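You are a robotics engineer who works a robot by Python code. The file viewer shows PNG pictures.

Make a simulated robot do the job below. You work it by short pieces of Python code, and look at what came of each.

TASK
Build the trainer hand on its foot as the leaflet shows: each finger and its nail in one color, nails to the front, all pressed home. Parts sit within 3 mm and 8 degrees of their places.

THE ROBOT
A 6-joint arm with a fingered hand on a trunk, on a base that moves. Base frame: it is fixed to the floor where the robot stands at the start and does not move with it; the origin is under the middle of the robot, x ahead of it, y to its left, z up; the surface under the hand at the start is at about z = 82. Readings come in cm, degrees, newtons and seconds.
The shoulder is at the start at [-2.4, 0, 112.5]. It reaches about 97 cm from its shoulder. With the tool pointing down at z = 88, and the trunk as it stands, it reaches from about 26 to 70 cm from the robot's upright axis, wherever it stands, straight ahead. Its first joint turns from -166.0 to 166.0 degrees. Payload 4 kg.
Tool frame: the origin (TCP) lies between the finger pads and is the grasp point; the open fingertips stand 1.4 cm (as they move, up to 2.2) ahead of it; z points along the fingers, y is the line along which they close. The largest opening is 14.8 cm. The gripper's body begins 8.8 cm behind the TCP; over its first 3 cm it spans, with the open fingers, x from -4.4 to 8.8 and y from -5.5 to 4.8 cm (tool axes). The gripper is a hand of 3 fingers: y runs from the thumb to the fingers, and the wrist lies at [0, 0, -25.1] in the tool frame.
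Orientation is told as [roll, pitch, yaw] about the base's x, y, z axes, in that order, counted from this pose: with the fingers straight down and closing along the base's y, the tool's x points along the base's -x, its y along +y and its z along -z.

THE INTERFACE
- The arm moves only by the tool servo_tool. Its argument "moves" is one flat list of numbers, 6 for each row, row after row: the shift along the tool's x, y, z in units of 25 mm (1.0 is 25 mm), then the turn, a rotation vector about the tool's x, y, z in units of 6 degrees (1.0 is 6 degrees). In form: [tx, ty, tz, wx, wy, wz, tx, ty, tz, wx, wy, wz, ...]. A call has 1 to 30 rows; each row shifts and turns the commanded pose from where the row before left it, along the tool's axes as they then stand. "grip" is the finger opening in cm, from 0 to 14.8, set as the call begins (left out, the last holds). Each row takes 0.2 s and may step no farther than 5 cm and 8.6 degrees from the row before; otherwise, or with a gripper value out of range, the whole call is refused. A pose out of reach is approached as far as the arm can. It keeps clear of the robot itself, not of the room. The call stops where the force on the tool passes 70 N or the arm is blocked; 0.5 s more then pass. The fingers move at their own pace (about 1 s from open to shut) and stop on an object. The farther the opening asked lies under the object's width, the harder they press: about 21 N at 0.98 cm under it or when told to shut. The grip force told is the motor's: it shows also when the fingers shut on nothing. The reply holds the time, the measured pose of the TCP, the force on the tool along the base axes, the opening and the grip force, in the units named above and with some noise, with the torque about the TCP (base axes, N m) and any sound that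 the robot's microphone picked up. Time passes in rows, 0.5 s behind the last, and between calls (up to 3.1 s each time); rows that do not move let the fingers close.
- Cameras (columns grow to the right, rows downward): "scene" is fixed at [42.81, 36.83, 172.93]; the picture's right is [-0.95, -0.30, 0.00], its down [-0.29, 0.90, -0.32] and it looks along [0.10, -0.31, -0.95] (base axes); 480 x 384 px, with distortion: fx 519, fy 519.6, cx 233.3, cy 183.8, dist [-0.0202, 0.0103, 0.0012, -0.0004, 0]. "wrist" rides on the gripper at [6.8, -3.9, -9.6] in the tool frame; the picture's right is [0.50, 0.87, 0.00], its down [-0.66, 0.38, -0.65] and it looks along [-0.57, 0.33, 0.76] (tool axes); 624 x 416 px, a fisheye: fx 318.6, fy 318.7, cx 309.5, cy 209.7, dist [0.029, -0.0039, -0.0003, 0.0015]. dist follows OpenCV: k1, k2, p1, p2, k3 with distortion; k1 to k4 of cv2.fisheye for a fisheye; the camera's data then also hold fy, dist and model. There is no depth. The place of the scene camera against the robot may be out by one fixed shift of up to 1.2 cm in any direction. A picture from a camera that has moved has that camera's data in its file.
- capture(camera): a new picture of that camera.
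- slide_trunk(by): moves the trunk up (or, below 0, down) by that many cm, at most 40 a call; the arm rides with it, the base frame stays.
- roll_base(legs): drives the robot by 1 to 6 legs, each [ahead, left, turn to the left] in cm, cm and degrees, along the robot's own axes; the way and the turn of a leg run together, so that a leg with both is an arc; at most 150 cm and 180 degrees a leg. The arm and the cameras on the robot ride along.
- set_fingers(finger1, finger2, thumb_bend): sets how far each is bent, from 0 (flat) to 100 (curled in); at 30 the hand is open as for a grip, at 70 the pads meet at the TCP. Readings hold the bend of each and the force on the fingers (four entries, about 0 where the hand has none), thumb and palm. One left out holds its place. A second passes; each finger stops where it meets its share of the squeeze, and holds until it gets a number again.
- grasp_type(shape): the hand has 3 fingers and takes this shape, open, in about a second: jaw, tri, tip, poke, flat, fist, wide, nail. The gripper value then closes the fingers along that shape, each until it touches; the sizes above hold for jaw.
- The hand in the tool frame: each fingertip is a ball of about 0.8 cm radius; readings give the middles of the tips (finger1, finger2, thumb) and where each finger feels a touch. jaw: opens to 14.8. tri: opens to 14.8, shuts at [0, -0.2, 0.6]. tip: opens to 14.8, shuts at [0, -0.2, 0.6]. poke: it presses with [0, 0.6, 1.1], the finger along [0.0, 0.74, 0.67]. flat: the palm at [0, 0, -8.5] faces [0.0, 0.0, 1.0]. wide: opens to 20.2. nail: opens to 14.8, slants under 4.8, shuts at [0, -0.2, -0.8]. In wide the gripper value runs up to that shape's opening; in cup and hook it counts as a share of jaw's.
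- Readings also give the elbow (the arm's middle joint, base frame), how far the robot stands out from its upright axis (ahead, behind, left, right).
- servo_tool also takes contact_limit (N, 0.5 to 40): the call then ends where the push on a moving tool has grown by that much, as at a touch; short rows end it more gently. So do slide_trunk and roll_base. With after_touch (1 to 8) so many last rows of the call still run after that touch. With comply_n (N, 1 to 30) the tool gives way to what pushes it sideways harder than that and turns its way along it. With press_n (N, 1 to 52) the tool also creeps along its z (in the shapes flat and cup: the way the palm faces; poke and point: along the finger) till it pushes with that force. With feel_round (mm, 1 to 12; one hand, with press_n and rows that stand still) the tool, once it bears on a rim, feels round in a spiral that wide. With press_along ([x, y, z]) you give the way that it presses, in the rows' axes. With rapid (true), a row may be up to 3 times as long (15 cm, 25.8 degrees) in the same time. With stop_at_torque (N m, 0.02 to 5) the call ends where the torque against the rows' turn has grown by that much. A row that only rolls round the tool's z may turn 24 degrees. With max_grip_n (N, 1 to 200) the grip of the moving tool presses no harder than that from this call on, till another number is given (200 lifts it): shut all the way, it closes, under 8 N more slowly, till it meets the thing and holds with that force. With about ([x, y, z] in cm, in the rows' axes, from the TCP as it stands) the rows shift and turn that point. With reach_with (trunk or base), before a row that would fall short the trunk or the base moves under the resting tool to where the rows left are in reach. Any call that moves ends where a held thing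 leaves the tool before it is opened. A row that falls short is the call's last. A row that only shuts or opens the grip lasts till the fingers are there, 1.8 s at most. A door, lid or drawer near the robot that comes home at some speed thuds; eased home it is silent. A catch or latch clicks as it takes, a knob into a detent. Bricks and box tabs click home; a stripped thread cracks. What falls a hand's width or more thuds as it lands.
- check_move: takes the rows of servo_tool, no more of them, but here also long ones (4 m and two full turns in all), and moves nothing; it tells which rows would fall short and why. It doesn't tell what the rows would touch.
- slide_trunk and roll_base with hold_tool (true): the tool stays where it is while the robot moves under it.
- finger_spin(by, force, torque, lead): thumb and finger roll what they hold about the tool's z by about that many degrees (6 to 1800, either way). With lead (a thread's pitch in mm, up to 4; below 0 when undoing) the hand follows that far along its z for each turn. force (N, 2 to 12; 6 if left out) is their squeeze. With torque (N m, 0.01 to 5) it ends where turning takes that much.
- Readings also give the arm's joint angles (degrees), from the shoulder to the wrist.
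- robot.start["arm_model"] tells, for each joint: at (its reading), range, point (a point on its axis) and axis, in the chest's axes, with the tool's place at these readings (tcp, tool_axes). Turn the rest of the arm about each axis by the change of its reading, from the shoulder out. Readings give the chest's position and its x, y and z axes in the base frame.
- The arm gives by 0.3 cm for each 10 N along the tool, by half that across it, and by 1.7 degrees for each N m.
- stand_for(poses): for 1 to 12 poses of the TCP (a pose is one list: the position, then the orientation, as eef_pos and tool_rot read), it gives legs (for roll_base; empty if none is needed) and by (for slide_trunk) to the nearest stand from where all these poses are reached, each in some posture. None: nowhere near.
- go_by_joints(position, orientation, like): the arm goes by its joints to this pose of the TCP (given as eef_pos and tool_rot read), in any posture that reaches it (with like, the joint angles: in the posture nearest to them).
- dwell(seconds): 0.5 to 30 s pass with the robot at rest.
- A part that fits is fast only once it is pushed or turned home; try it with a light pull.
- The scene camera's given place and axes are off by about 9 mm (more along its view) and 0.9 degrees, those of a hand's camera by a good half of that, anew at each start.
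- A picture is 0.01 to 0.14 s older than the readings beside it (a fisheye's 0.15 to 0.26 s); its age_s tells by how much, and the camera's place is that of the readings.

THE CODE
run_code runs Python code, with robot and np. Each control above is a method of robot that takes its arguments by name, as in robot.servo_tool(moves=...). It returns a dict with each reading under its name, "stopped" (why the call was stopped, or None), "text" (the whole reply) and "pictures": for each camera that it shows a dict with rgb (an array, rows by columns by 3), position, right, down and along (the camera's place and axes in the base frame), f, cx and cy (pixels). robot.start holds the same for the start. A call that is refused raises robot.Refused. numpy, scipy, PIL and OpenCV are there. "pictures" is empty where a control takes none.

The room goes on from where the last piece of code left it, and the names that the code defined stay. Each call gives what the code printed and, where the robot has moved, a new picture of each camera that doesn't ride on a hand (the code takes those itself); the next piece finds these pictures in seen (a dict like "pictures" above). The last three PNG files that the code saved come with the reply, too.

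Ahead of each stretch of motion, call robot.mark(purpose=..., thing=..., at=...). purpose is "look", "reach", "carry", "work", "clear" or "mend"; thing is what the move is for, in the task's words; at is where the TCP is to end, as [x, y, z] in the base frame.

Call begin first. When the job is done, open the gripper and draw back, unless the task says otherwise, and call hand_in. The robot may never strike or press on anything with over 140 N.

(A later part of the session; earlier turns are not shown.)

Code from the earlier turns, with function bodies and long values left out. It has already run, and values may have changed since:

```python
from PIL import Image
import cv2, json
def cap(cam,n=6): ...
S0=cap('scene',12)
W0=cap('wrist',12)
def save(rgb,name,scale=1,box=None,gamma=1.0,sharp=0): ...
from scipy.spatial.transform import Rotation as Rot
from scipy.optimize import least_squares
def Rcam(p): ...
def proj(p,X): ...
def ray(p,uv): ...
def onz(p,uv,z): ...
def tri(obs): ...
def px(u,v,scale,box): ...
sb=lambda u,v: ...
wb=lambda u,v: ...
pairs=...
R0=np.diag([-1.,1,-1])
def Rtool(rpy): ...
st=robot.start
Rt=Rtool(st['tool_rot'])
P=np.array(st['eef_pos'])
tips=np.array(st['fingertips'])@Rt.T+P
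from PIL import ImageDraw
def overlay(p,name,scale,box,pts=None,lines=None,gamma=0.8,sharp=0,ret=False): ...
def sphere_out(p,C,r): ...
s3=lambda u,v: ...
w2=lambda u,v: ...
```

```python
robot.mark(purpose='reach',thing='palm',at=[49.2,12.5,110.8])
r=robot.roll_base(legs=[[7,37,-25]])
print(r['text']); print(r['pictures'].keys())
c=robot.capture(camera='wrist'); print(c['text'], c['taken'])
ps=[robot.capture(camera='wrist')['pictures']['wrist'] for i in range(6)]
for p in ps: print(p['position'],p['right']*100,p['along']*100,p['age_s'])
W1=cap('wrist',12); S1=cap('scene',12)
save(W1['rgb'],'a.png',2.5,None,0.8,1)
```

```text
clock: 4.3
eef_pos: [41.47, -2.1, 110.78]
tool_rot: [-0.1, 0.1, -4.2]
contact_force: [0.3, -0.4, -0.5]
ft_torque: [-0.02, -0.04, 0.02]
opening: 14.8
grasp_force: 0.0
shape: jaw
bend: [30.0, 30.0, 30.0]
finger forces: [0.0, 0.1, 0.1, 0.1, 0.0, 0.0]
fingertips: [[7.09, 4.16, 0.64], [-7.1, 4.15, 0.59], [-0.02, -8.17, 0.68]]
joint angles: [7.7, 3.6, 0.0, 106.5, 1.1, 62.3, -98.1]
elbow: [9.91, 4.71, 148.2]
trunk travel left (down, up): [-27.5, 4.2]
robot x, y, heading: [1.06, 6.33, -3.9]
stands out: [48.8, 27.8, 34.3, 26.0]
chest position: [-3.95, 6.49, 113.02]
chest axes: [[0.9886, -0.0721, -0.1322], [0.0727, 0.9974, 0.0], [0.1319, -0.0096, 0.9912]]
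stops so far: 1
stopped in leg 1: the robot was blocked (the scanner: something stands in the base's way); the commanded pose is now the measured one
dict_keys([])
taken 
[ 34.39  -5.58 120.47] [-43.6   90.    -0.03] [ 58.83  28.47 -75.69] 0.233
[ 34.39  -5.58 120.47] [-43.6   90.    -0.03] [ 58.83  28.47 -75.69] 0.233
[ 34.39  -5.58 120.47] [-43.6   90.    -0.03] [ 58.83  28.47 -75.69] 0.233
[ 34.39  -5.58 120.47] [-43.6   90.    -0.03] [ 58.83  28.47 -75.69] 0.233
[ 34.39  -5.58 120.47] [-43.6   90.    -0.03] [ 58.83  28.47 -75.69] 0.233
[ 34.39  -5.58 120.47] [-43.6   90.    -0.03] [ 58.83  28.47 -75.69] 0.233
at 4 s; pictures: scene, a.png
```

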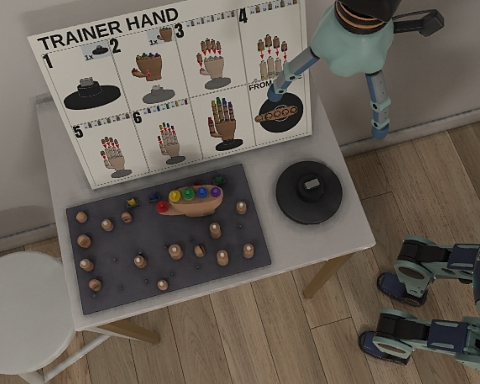

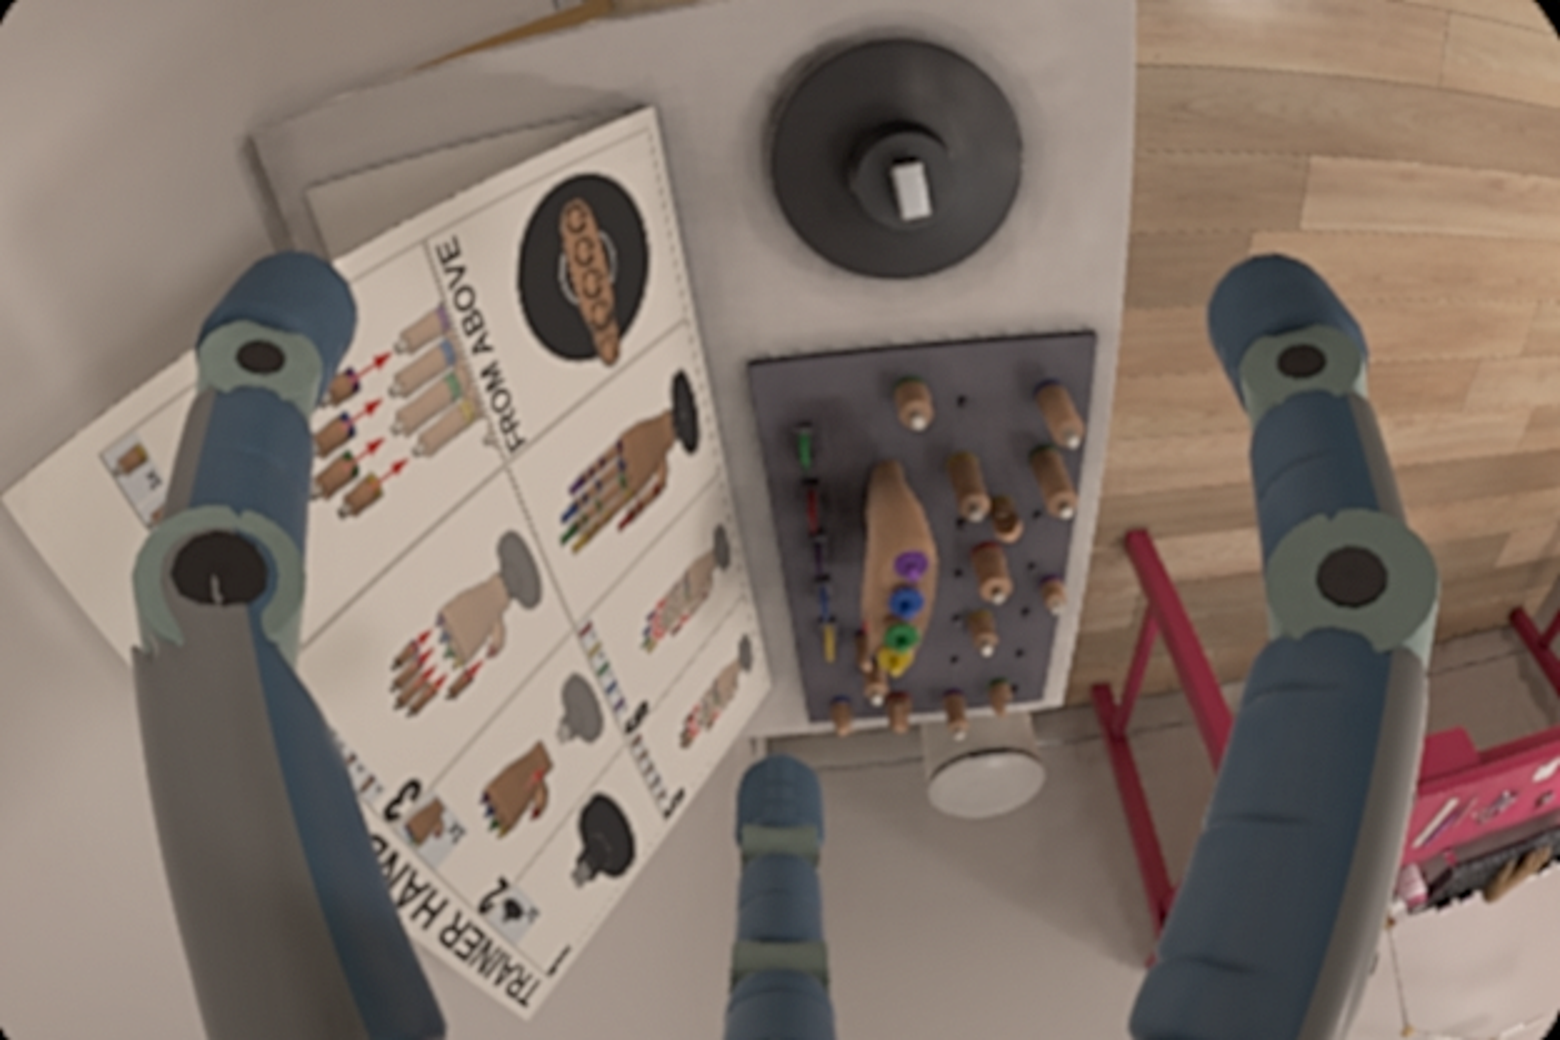

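```python
VIEWS=[]
def pose_of(r): return np.array(r['eef_pos']),Rtool(r['tool_rot'])
def look(tag,n=8,r=None):
    p=cap('wrist',n); p['tag']=tag; p['read']={k:v for k,v in (r or LAST).items() if k not in('pictures','text')}
    VIEWS.append(p); return p
W0['tag']='start';W0['read']={k:v for k,v in st.items() if k not in('pictures','text')};VIEWS.append(W0)
W1['tag']='stop';W1['read']={k:v for k,v in r.items() if k not in('pictures','text')};VIEWS.append(W1)
robot.mark(purpose='reach',thing='palm',at=[58,31,110.8])
LAST=r=robot.roll_base(legs=[[-3.6,30.8,0],[17.8,3.2,0]])
print(r['text'])
W2=look('base',12); S2=cap('scene',12)
save(W2['rgb'],'a.png',2.5,None,0.8,1)
```

```text
clock: 9.1
eef_pos: [57.67, 31.12, 110.8]
tool_rot: [-0.1, 0.1, -4.2]
contact_force: [-0.3, 0.4, 0.4]
ft_torque: [-0.02, -0.02, 0.01]
opening: 14.8
grasp_force: 0.0
shape: jaw
bend: [30.0, 30.0, 30.0]
finger forces: [0.0, 0.1, 0.0, 0.0, 0.0, 0.0]
fingertips: [[7.09, 4.16, 0.64], [-7.1, 4.15, 0.59], [-0.02, -8.17, 0.68]]
joint angles: [7.7, 3.6, 0.0, 106.5, 1.1, 62.3, -98.1]
elbow: [26.0, 38.1, 148.56]
trunk travel left (down, up): [-27.5, 4.2]
robot x, y, heading: [17.57, 39.21, -4.0]
stands out: [48.9, 27.7, 34.4, 26.0]
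chest position: [12.33, 39.7, 112.88]
chest axes: [[0.9885, -0.0717, -0.1329], [0.0723, 0.9974, -0.0001], [0.1325, -0.0095, 0.9911]]
stops so far: 1
at 9 s; pictures: scene, a.png
```

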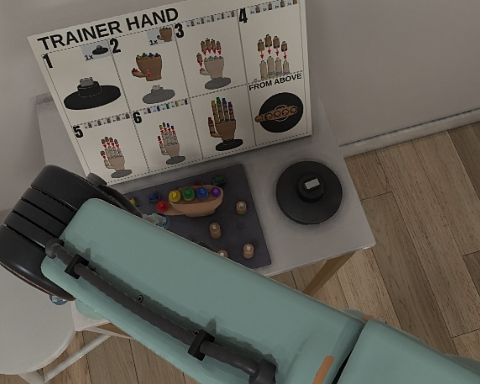

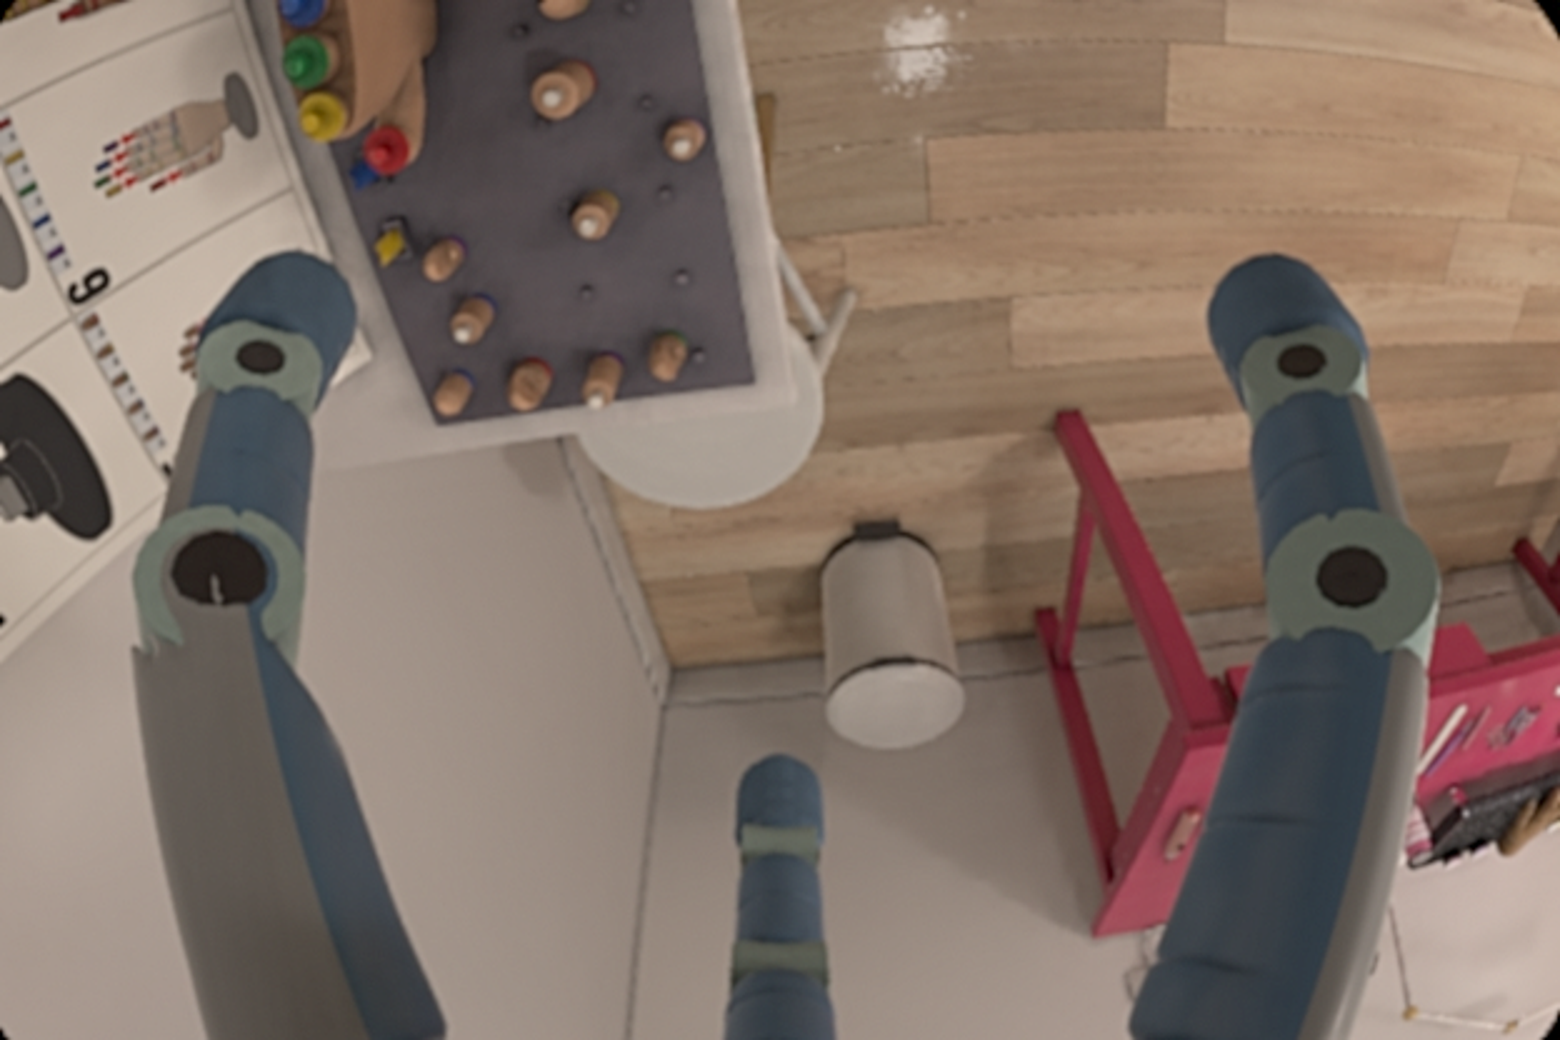

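```python
def Ryaw(y): return Rtool([0,0,y])
def yaw_of(R): 
    return Rot.from_matrix(R@R0.T).as_euler('xyz',degrees=True)
CMD={'p':np.array(LAST['eef_pos'],float),'R':Rtool(LAST['tool_rot']),'yaw':LAST['tool_rot'][2]}
def rows_from(poses,p=None,R=None):
    p=CMD['p'].copy() if p is None else p; R=CMD['R'].copy() if R is None else R; out=[]
    for q,Q in poses:
        out+=list(R.T@(q-p)/2.5)+list(np.degrees(Rot.from_matrix(R.T@Q).as_rotvec())/6); p,R=q,Q
    return [float(x) for x in out]
def plan(wps,v=3.5,w=8.2,rnd=2.0,ease=True):
    """wps: list of (xyz,yaw). Rounded polyline, eased speed; returns poses"""
    P=[np.r_[CMD['p'],CMD['yaw']]]+[np.r_[np.array(a,float),b] for a,b in wps]
    dense=[P[0]]
    for i in range(1,len(P)):
        a=dense[-1]
        if i<len(P)-1 and rnd>0:
            d0=np.linalg.norm((P[i]-P[i-1])[:3]); d1=np.linalg.norm((P[i+1]-P[i])[:3])
            f0=min(rnd/max(d0,1e-6),.45); f1=min(rnd/max(d1,1e-6),.45)
            A=P[i]+(P[i-1]-P[i])*f0; B=P[i]+(P[i+1]-P[i])*f1
            dense+=[a+(A-a)*t for t in np.linspace(0,1,40)[1:]]
            dense+=[(1-t)**2*A+2*t*(1-t)*P[i]+t*t*B for t in np.linspace(0,1,20)[1:]]
        else: dense+=[a+(P[i]-a)*t for t in np.linspace(0,1,40)[1:]]
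    D=np.array(dense); dd=np.diff(D,axis=0)
    cost=np.maximum(np.linalg.norm(dd[:,:3],axis=1)/v,np.abs(dd[:,3])/w)+1e-9; s=np.r_[0,np.cumsum(cost)]
    for n in range(1,200):
        wt=np.ones(n)
        if ease and n>=3: wt[0]=wt[-1]=.5
        if ease and n>=6: wt[0]=wt[-1]=.35; wt[1]=wt[-2]=.75
        if wt.sum()>=s[-1]: break
    ss=np.cumsum(wt)/wt.sum()*s[-1]
    Q=np.stack([np.interp(ss,s,D[:,k]) for k in range(4)],1)
    return [(q[:3],Ryaw(q[3])) for q in Q],Q[-1,3]
def sync(r):
    CMD['p']=np.array(r['eef_pos'],float); CMD['R']=Rtool(r['tool_rot'])
    y=r['tool_rot'][2]; CMD['yaw']=y+360*round((CMD['yaw']-y)/360)
def brief(r):
    print({k:r[k] for k in r if k in('clock','eef_pos','tool_rot','contact_force','ft_torque','opening','grasp_force','bend','finger forces','fingertips','stopped','joint angles')})
    known=('clock','eef_pos','tool_rot','contact_force','ft_torque','opening','grasp_force','bend','finger forces','fingertips','joint angles','elbow','trunk travel','robot x','stands out','chest','shape','stops so far')
    for l in r['text'].split('\n'):
        if not l.startswith(known): print('   >',l)
def go(wps,v=3.5,w=8.2,rnd=2.0,hold=0,pre=0,quiet=False,ease=True,check=True,**kw):
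    global LAST
    poses,y=plan(wps,v,w,rnd,ease); poses=[(CMD['p'].copy(),CMD['R'].copy())]*pre+poses+[poses[-1]]*hold
    while poses:
        ch,poses=poses[:30],poses[30:]
        rows=rows_from(ch)
        if check:
            t=robot.check_move(moves=rows)['text']
            if not t.startswith('every row'): raise RuntimeError(t)
        LAST=r=robot.servo_tool(moves=rows,**kw)
        CMD['p'],CMD['R']=ch[-1][0].copy(),ch[-1][1].copy(); yy=yaw_of(CMD['R'])[2]; CMD['yaw']=yy+360*round((y-yy)/360)
        if r['stopped']: sync(r); break
    if not quiet: brief(r)
    return r
robot.mark(purpose='reach',thing='palm',at=[57,13.5,91])
r=go([([56,22,106],-70)],grip=11)
print(r['pictures'].keys())
W3=look('in1',12)
save(W3['rgb'],'a.png',2.5,None,0.8,1)
```

```text
{'stopped': None, 'clock': 11.6, 'eef_pos': [56.17, 21.81, 106.1], 'tool_rot': [0.2, 0.2, -69.8], 'contact_force': [-0.4, 0.0, -0.4], 'ft_torque': [-0.03, 0.03, 0.01], 'opening': 10.68, 'grasp_force': 0.0, 'bend': [41.0, 41.0, 42.0], 'finger forces': [0.1, 0.0, 0.0, 0.0, 0.1, 0.1], 'fingertips': [[5.36, 3.1, 0.58], [-5.41, 3.15, 0.58], [-0.01, -6.25, 0.57]], 'joint angles': [20.7, 8.8, 0.0, 108.6, 3.7, 55.4, -47.0]}
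   > joints allow a turn about the tool's z of: [220.0, -120.0]
dict_keys([])
at 12 s; pictures: scene, a.png
```

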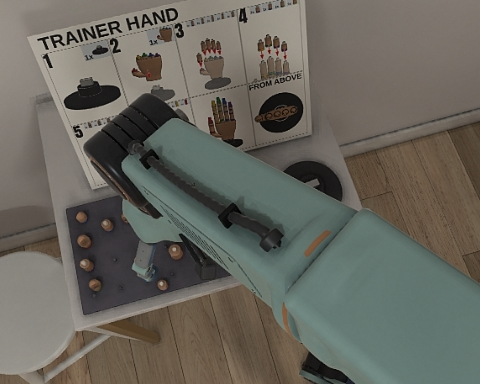

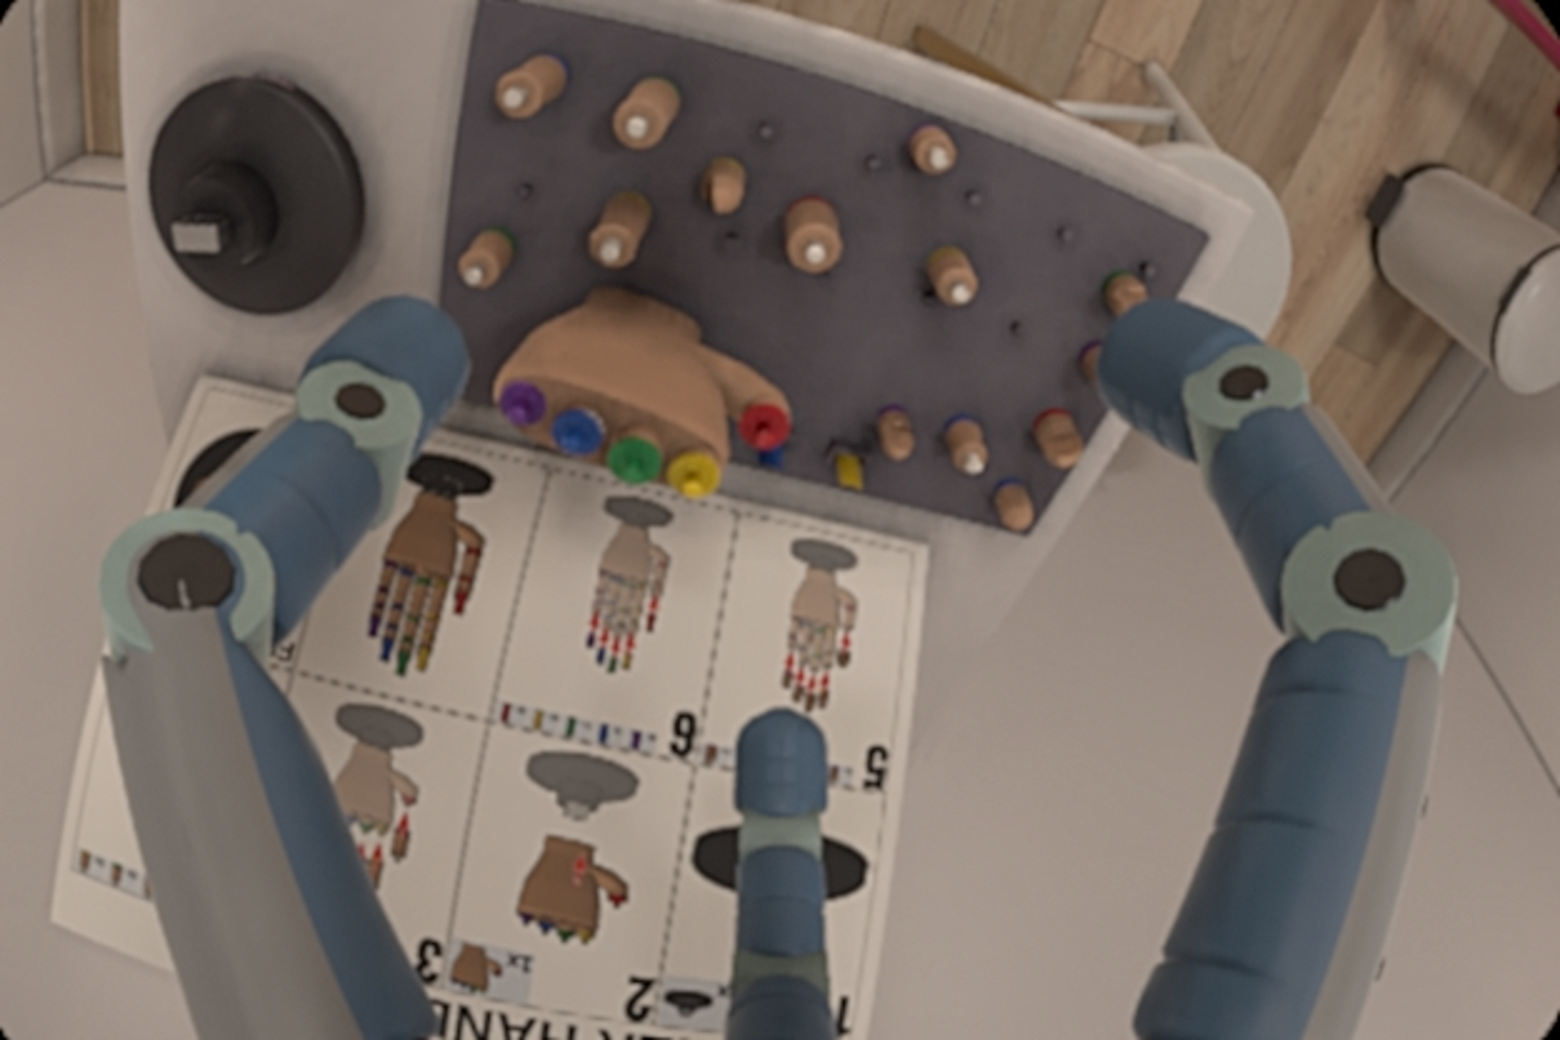

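```python
r=go([([56.5,17,102.5],-115)],grip=9)
W4=look('in2',12)
save(W4['rgb'],'a.png',2.5,None,0.8,1)
r=go([([57,13.6,99.5],-155)],grip=7.5)
W5=look('in3',12)
save(W5['rgb'],'b.png',2.5,None,0.8,1)
for v in VIEWS:
    P,R=pose_of(v['read']); print(v['tag'],R.T@(v['position']-P),(Rcam(v)@R).ravel()*100)
```

```text
{'stopped': None, 'clock': 13.5, 'eef_pos': [56.65, 16.94, 102.63], 'tool_rot': [0.2, 0.2, -115.0], 'contact_force': [-1.0, -0.1, -0.3], 'ft_torque': [0.02, -0.03, -0.02], 'opening': 8.95, 'grasp_force': 0.1, 'bend': [46.0, 46.0, 46.0], 'finger forces': [0.1, 0.0, 0.0, 0.0, 0.0, 0.0], 'fingertips': [[4.5, 2.62, 0.59], [-4.54, 2.63, 0.54], [0.04, -5.26, 0.67]], 'joint angles': [25.8, 15.0, 0.0, 106.2, 4.5, 51.8, -7.5]}
   > joints allow a turn about the tool's z of: [180.0, -160.0]
{'stopped': None, 'clock': 15.1, 'eef_pos': [57.18, 13.58, 99.51], 'tool_rot': [-0.2, 0.2, -154.8], 'contact_force': [0.1, -0.6, 0.1], 'ft_torque': [-0.01, -0.02, 0.02], 'opening': 7.5, 'grasp_force': 0.1, 'bend': [50.0, 50.0, 50.0], 'finger forces': [0.1, 0.1, 0.0, 0.1, 0.1, 0.0], 'fingertips': [[3.98, 2.26, 0.58], [-3.91, 2.36, 0.51], [-0.03, -4.54, 0.64]], 'joint angles': [28.8, 20.7, 0.0, 103.0, 5.2, 49.8, 28.9]}
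   > joints allow a turn about the tool's z of: [140.0, -200.0]
start [ 6.74 -3.89 -9.72] [ 49.97  86.62   0.02 -65.56  37.84 -65.34 -56.61  32.63  75.7 ]
stop [ 6.82 -4.01 -9.67] [ 50.07  86.56  -0.03 -65.39  37.8  -65.53 -56.71  32.83  75.53]
base [ 6.78 -3.82 -9.63] [ 49.97  86.62  -0.15 -65.48  37.66 -65.53 -56.71  32.84  75.53]
in1 [ 6.87 -4.06 -9.47] [ 50.03  86.59  -0.21 -65.41  37.64 -65.61 -56.73  32.96  75.47]
in2 [ 6.85 -3.99 -9.52] [ 50.01  86.6   -0.   -65.49  37.82 -65.43 -56.66  32.72  75.63]
in3 [ 6.8  -3.92 -9.64] [ 49.87  86.68  -0.01 -65.56  37.72 -65.41 -56.69  32.63  75.64]
at 15 s; pictures: scene, a.png, b.png
```

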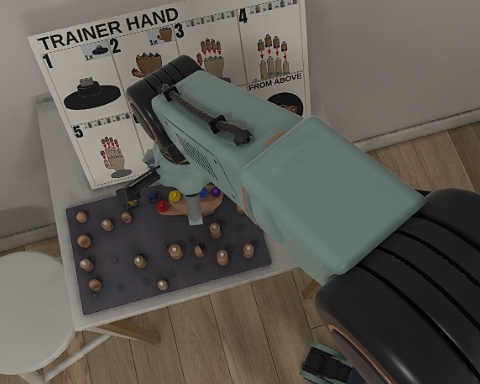

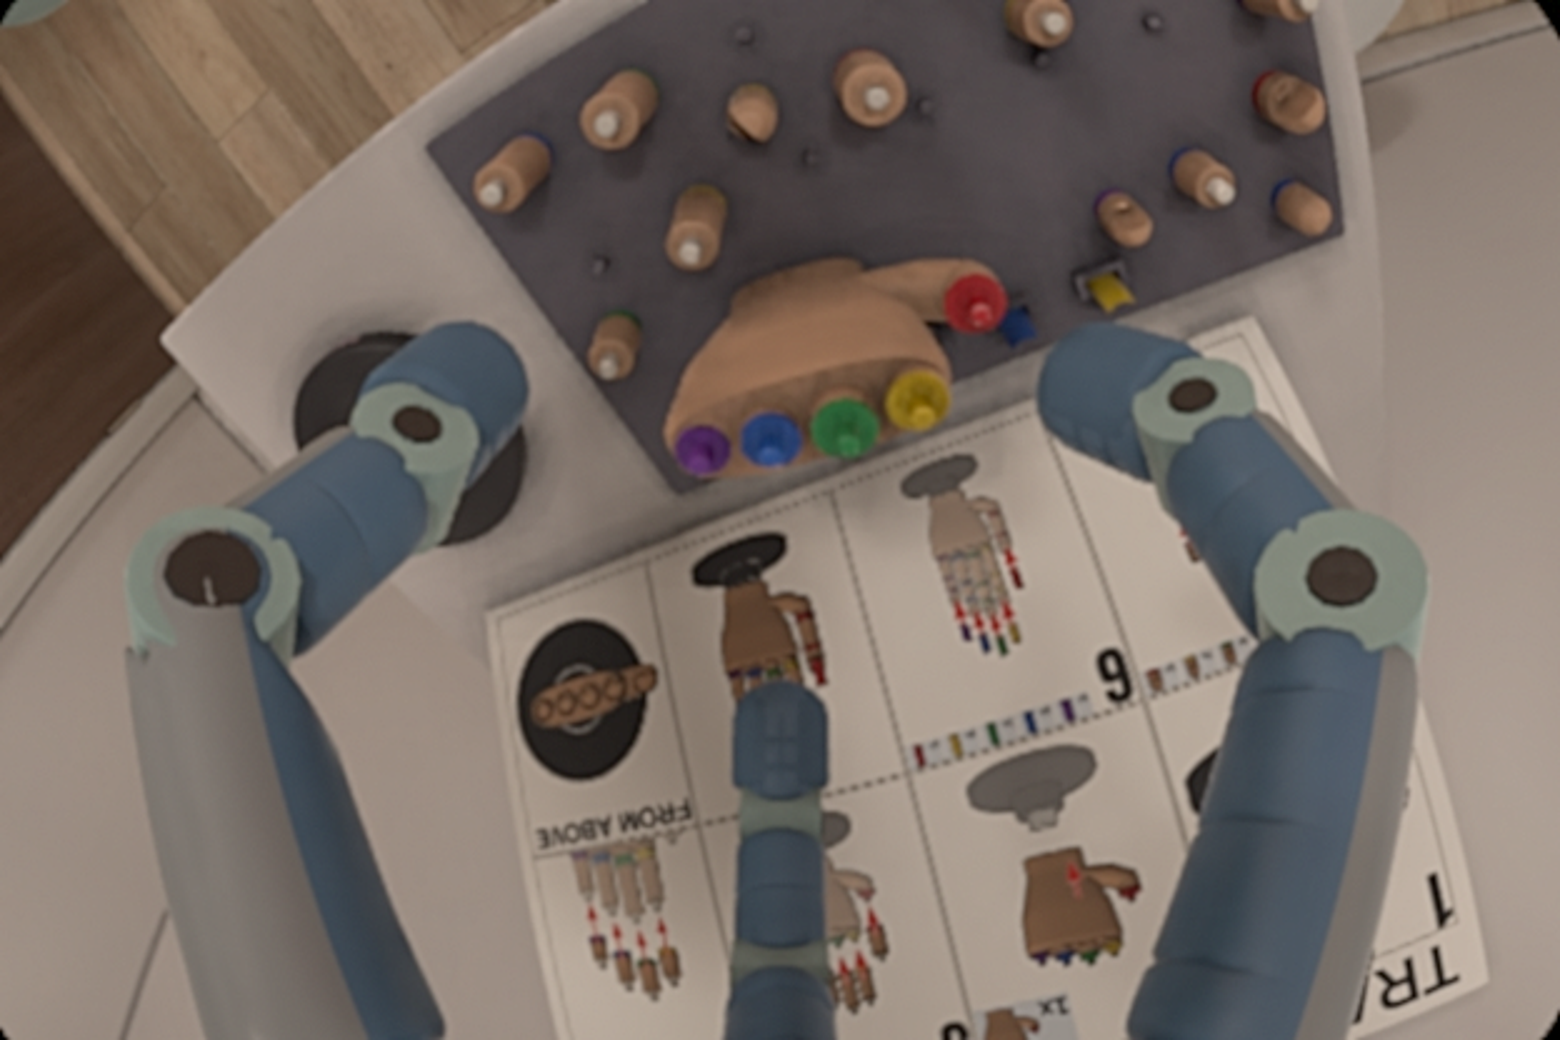

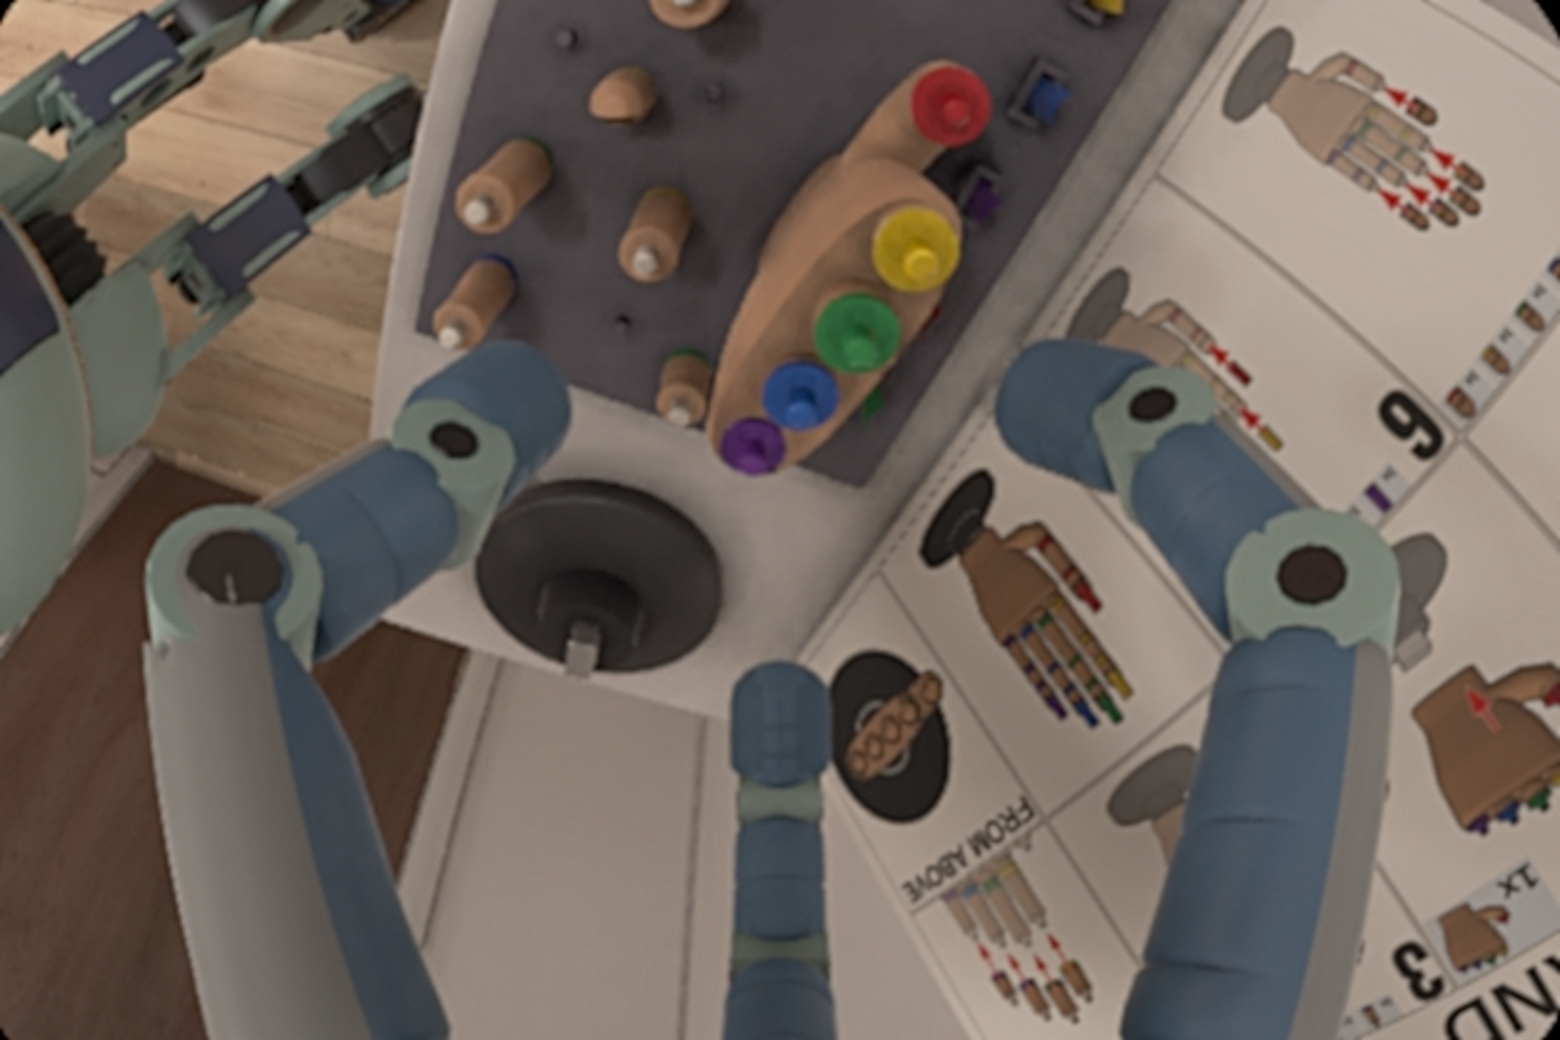

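```python
f25=lambda u,v:px(u,v,2.5,(0,0))
OBS=[]  # (view, name, uv)
for k,(a,b) in pairs.items():
    if k[0]=='P': continue
    OBS+=[(S0,k,sb(*a)),(W0,k,wb(*b))]
OBS+=[(S0,'tenon',px(566,404,12,(265,150))),(W0,'tenon',px(545,573,8,(315,30))),(S0,'pin7',sb(238,983))]
picks={1:dict(matNR=(749,361),matFR=(1095,332),matFL=(1040,706),matNL=(809,722),g2=(919,421),y1=(975,512),b1=(1073,440),g1=(1067,508),r1=(996,594),y2=(987,648),p2=(1057,607),b2=(877,697),p1=(959,735),pin1=(962,401),pin2=(1036,514),pin3=(1031,566),pin4=(1025,611),pin5=(1020,653),pin6=(954,659),tenon=(911,191)),
2:dict(matNL=(437,422),matFL=(754,383),r1=(551,98),y2=(588,226),p2=(683,146),b2=(461,335),p1=(596,400),pin2=(629,7),pin3=(646,102),pin4=(665,192),pin5=(683,277),pin6=(587,291),pin7=(699,356)),
3:dict(matFL=(1208,236),matNL=(1028,534),g2=(474,273),y1=(610,250),b1=(514,96),g1=(637,126),r1=(815,252),y2=(960,292),p2=(939,157),b2=(975,462),pin1=(526,190),pin2=(766,131),pin3=(873,162),pin4=(975,198),pin5=(1066,235),pin6=(1015,327),pin7=(1148,270),tenon=(196,237)),
4:dict(matFR=(426,148),matNR=(680,493),matNL=(1343,235),g2=(608,366),y1=(689,251),b1=(490,194),g1=(606,124),r1=(877,97),y2=(1053,21),b2=(1220,191),pin1=(600,265),pin2=(743,34),pin6=(1154,22)),
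5:dict(matFR=(415,331),matNR=(862,487),g2=(680,412),y1=(645,261),b1=(451,336),g1=(478,211),pin1=(623,323),pin2=(567,38),tenon=(581,658))}
for i,d in picks.items():
    for k,uv in d.items(): OBS.append((VIEWS[i],k,f25(*uv)))
# nominal mount
MP=np.mean([pose_of(v['read'])[1].T@(v['position']-pose_of(v['read'])[0]) for v in VIEWS],0); print(MP)
MP=np.array([6.80,-3.93,-9.61])
c30,s30=np.cos(np.pi/6),.5; al=np.arctan2(7.85,9.07)
MR=np.array([[s30,c30,0],[-np.cos(al)*c30,np.cos(al)*s30,-np.sin(al)],[-np.sin(al)*c30,np.sin(al)*s30,np.cos(al)]]); print(MR*100)
def tcp_of(p):
    R=Rcam(p).T@MR; return p['position']-R@MP,R
for v in VIEWS:
    P,R=tcp_of(v); print(v['tag'],P,yaw_of(R),v['read']['eef_pos'],v['read']['tool_rot'])
def adj(p,x):
    q=dict(p); Rc=Rcam(p); q['position']=p['position']+Rc.T@x[:3]
    M=Rot.from_rotvec(np.radians(x[3:6])).as_matrix()@Rc; q['right'],q['down'],q['along']=M; return q
def BA(OBS,pervw=0.0,verbose=True):
    names=sorted({o[1] for o in OBS}); vs=[]
    for o in OBS:
        if not any(o[0] is v for v in vs): vs.append(o[0])
    X0=np.array([tri([(o[0],o[2]) for o in OBS if o[1]==n])[0] for n in names])
    grp=[(v,[names.index(o[1]) for o in OBS if o[0] is v],np.array([o[2] for o in OBS if o[0] is v])) for v in vs]
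    nv=len(vs)
    def res(x):
        X=x[12+6*nv:].reshape(-1,3); out=[]
        for j,(v,ix,uv) in enumerate(grp):
            q=adj(v,x[:6] if v['model']=='fisheye' else x[6:12]); q=adj(q,x[12+6*j:18+6*j]*pervw*np.array([1,1,1,1.2,1.2,1.2]))
            out.append((proj(q,X[ix])-uv).ravel()/0.4)
        out.append(x[:6]/[.5,.5,.5,.6,.6,.6]); out.append(x[6:12]/[1.2,1.2,1.5,1,1,1]); out.append(x[12:12+6*nv])
        return np.concatenate(out)
    s=least_squares(res,np.r_[np.zeros(12+6*nv),X0.ravel()],loss='soft_l1',f_scale=1.5)
    x=s.x; rr=res(x); i=0
    cov=np.linalg.inv(s.jac.T@s.jac)
    if verbose:
        print('he',x[:6],'+-',np.sqrt(np.diag(cov))[:6],'sc',x[6:12],'cost',s.cost)
        for j,(v,ix,uv) in enumerate(grp):
            e=rr[i:i+2*len(ix)].reshape(-1,2)*.4; i+=2*len(ix); print(v.get('tag','scene'),'rms',np.sqrt((e**2).mean()).round(2),'mean',e.mean(0),'dv',x[12+6*j:18+6*j]*pervw)
    return x[:6],x[6:12],dict(zip(names,x[12+6*nv:].reshape(-1,3)))
HE,SC,LM=BA(OBS,0.0)
BA(OBS,0.08)
for k,v in LM.items(): print(k,v)
```

```text
[ 6.81 -3.95 -9.61]
[[ 50.    86.6    0.  ]
 [-65.48  37.81 -65.44]
 [-56.67  32.72  75.61]]
start [ 40.54  -5.29 110.85] [-0.05  0.06 -0.02] [40.49, -5.32, 110.75] [0.0, 0.0, 0.0]
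stop [ 41.45  -2.16 110.85] [-0.05  0.05 -4.15] [41.47, -2.1, 110.78] [-0.1, 0.1, -4.2]
base [ 57.71  31.24 110.83] [ 0.01  0.08 -4.22] [57.67, 31.12, 110.8] [-0.1, 0.1, -4.2]
in1 [ 56.06  21.83 105.98] [  0.37   0.15 -69.78] [56.17, 21.81, 106.1] [0.2, 0.2, -69.8]
in2 [ 56.61  17.01 102.54] [   0.19    0.21 -114.99] [56.65, 16.94, 102.63] [0.2, 0.2, -115.0]
in3 [57.18 13.58 99.54] [  -0.21    0.22 -154.88] [57.18, 13.58, 99.51] [-0.2, 0.2, -154.8]
he [ 0.48 -0.75 -0.07 -0.32  1.04  0.41] +- [0.08 0.37 0.42 0.09 0.11 0.06] sc [-0.7  -0.84  1.11 -0.36  0.1  -0.26] cost 252.35878193917674
scene rms 0.21 mean [ 0. -0.] dv [-0. -0. -0.  0. -0. -0.]
start rms 0.53 mean [-0.15 -0.17] dv [-0.  0. -0. -0. -0. -0.]
stop rms 0.59 mean [0.03 0.03] dv [ 0. -0. -0.  0. -0. -0.]
base rms 0.46 mean [-0.28 -0.22] dv [-0. -0.  0. -0. -0. -0.]
in1 rms 0.96 mean [0.99 0.08] dv [ 0. -0. -0. -0. -0. -0.]
in2 rms 1.82 mean [-0.85 -0.88] dv [0. 0. 0. 0. 0. 0.]
in3 rms 1.38 mean [0.29 0.83] dv [-0. -0.  0. -0.  0.  0.]
he [ 0.05 -0.62 -0.55  0.07  0.31  0.22] +- [0.1  0.44 0.5  0.15 0.16 0.17] sc [-0.22 -0.94  0.92 -0.37  0.4  -0.15] cost 125.11232476384502
scene rms 0.24 mean [-0.   -0.03] dv [-0. -0.  0. -0.  0. -0.]
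start rms 0.37 mean [-0.   -0.05] dv [-0.03 -0.04 -0.01  0.02  0.07 -0.09]
stop rms 0.49 mean [ 0.01 -0.09] dv [ 0.01  0.05 -0.   -0.02  0.06 -0.1 ]
base rms 0.34 mean [ 0.01 -0.01] dv [-0.03 -0.02 -0.04  0.    0.07 -0.02]
in1 rms 0.37 mean [-0.05 -0.01] dv [ 0.11 -0.01  0.03 -0.01  0.02 -0.08]
in2 rms 0.55 mean [ 0.03 -0.03] dv [ 0.   -0.03  0.01 -0.01 -0.13  0.74]
in3 rms 0.63 mean [0.26 0.  ] dv [-0.04  0.04  0.    0.02 -0.18  0.99]
b1 [47.3  17.6  86.88]
b2 [72.37 20.45 85.22]
g1 [51.19 20.02 87.04]
g2 [50.84 10.38 85.46]
matFL [70.86 35.9  81.68]
matFR [42.89 18.02 81.76]
matNL [81.18 19.55 81.94]
matNR [53.28  1.69 82.07]
p1 [73.02 28.19 85.78]
p2 [59.63 27.28 84.1 ]
pin1 [50.02 13.26 82.35]
pin2 [55.05 22.46 81.92]
pin3 [58.78 24.89 82.09]
pin4 [62.69 27.42 81.94]
pin5 [66.5  29.9  82.05]
pin6 [69.23 25.56 82.05]
pin7 [70.35 32.4  82.15]
r1 [59.25 21.33 85.97]
tenon [40.09  3.43 87.13]
y1 [53.91 15.73 86.72]
y2 [64.68 24.71 84.88]
at 15 s; pictures: none, as the robot has not moved
```

```python
W6=look('in3b',12)
P,R=tcp_of(W6); print(P,yaw_of(R))
def flow(a,b,pts,r=10):
    A=cv2.cvtColor(a['rgb'],cv2.COLOR_RGB2GRAY);B=cv2.cvtColor(b['rgb'],cv2.COLOR_RGB2GRAY)
    p0=np.array(pts,np.float32).reshape(-1,1,2)
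    p1,s,e=cv2.calcOpticalFlowPyrLK(A,B,p0,None,winSize=(2*r+1,2*r+1),maxLevel=1)
    return (p1-p0).reshape(-1,2)
print(flow(W5,W6,[f25(*uv) for uv in picks[5].values()]+[f25(950,105),f25(1400,420),f25(455,440),f25(1153,404)]))
ps=[robot.capture(camera='wrist') for i in range(3)]
print(ps[0]['taken'],[p['pictures']['wrist']['age_s'] for p in ps],[np.std(p['pictures']['wrist']['rgb'].astype(float)-W6['rgb']) for p in ps])
print(W5['age_s'],W4['age_s'],W3['age_s'])
```

```text
[57.18 13.58 99.54] [  -0.21    0.22 -154.88]
[[ 0.01 -0.05]
 [ 0.03 -0.07]
 [ 0.01 -0.03]
 [-0.    0.02]
 [ 0.01 -0.01]
 [-0.01  0.01]
 [-0.01 -0.02]
 [ 0.03  0.03]
 [ 0.01 -0.03]
 [ 0.01  0.04]
 [ 0.01 -0.  ]
 [-0.    0.  ]
 [-0.01  0.  ]]
 [0.234, 0.234, 0.234] [np.float64(0.9539618921300514), np.float64(0.9653189419159411), np.float64(0.9252648675940015)]
0.234 0.246 0.24
at 15 s; pictures: none, as the robot has not moved
```

```python
def cal(p): return adj(p,HE if p['model']=='fisheye' else SC)
LBR=tri([(cal(S0),s3(936,404)),(cal(W0),w2(567,117)),(cal(W1),f25(655,106)),(cal(W3),f25(200,377)),(cal(W4),f25(486,610))])[0]
LBL=tri([(cal(S0),s3(277,568)),(cal(W0),w2(610,565)),(cal(W2),f25(373,356)),(cal(W3),f25(930,545)),(cal(W4),f25(1255,316))])[0]
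LTL=tri([(cal(S0),s3(82,110)),(cal(W0),w2(420,815)),(cal(W1),f25(528,1020)),(cal(W4),f25(1489,980))])[0]
print(LBR,LBL,LTL)
eu=(LBR-LBL); LW=np.linalg.norm(eu); eu/=LW; ev=LTL-LBL; ev-=eu*(ev@eu); LH=np.linalg.norm(ev); ev/=LH; print(LW,LH,eu,ev)
def rectify(p,O,a,b,W,H,res,img=None):
    xs=np.arange(0,W,res); ys=np.arange(0,H,res); X,Y=np.meshgrid(xs,ys)
    Pn=O+X.reshape(-1,1)*a+Y.reshape(-1,1)*b
    uv=proj(p,Pn).astype(np.float32).reshape(X.shape+(2,))
    return cv2.remap(p['rgb'] if img is None else img,uv[...,0],uv[...,1],cv2.INTER_CUBIC,borderValue=0),uv
LO=LBL+ev*LH
ims=[rectify(cal(v),LO,eu,-ev,LW,LH,0.06)[0] for v in [S2,W0,W1,W3,W4,W5]]
save(np.vstack([np.hstack(ims[:2]),np.hstack(ims[2:4]),np.hstack(ims[4:])]),'a.png',1)
```

```text
[42.41 -7.88 82.48] [78.   14.72 82.26] [ 85.84   2.22 108.22]
42.156439055514056 29.854544670615738 [-0.84 -0.54  0.01] [ 0.27 -0.41  0.87]
at 15 s; pictures: a.png
```

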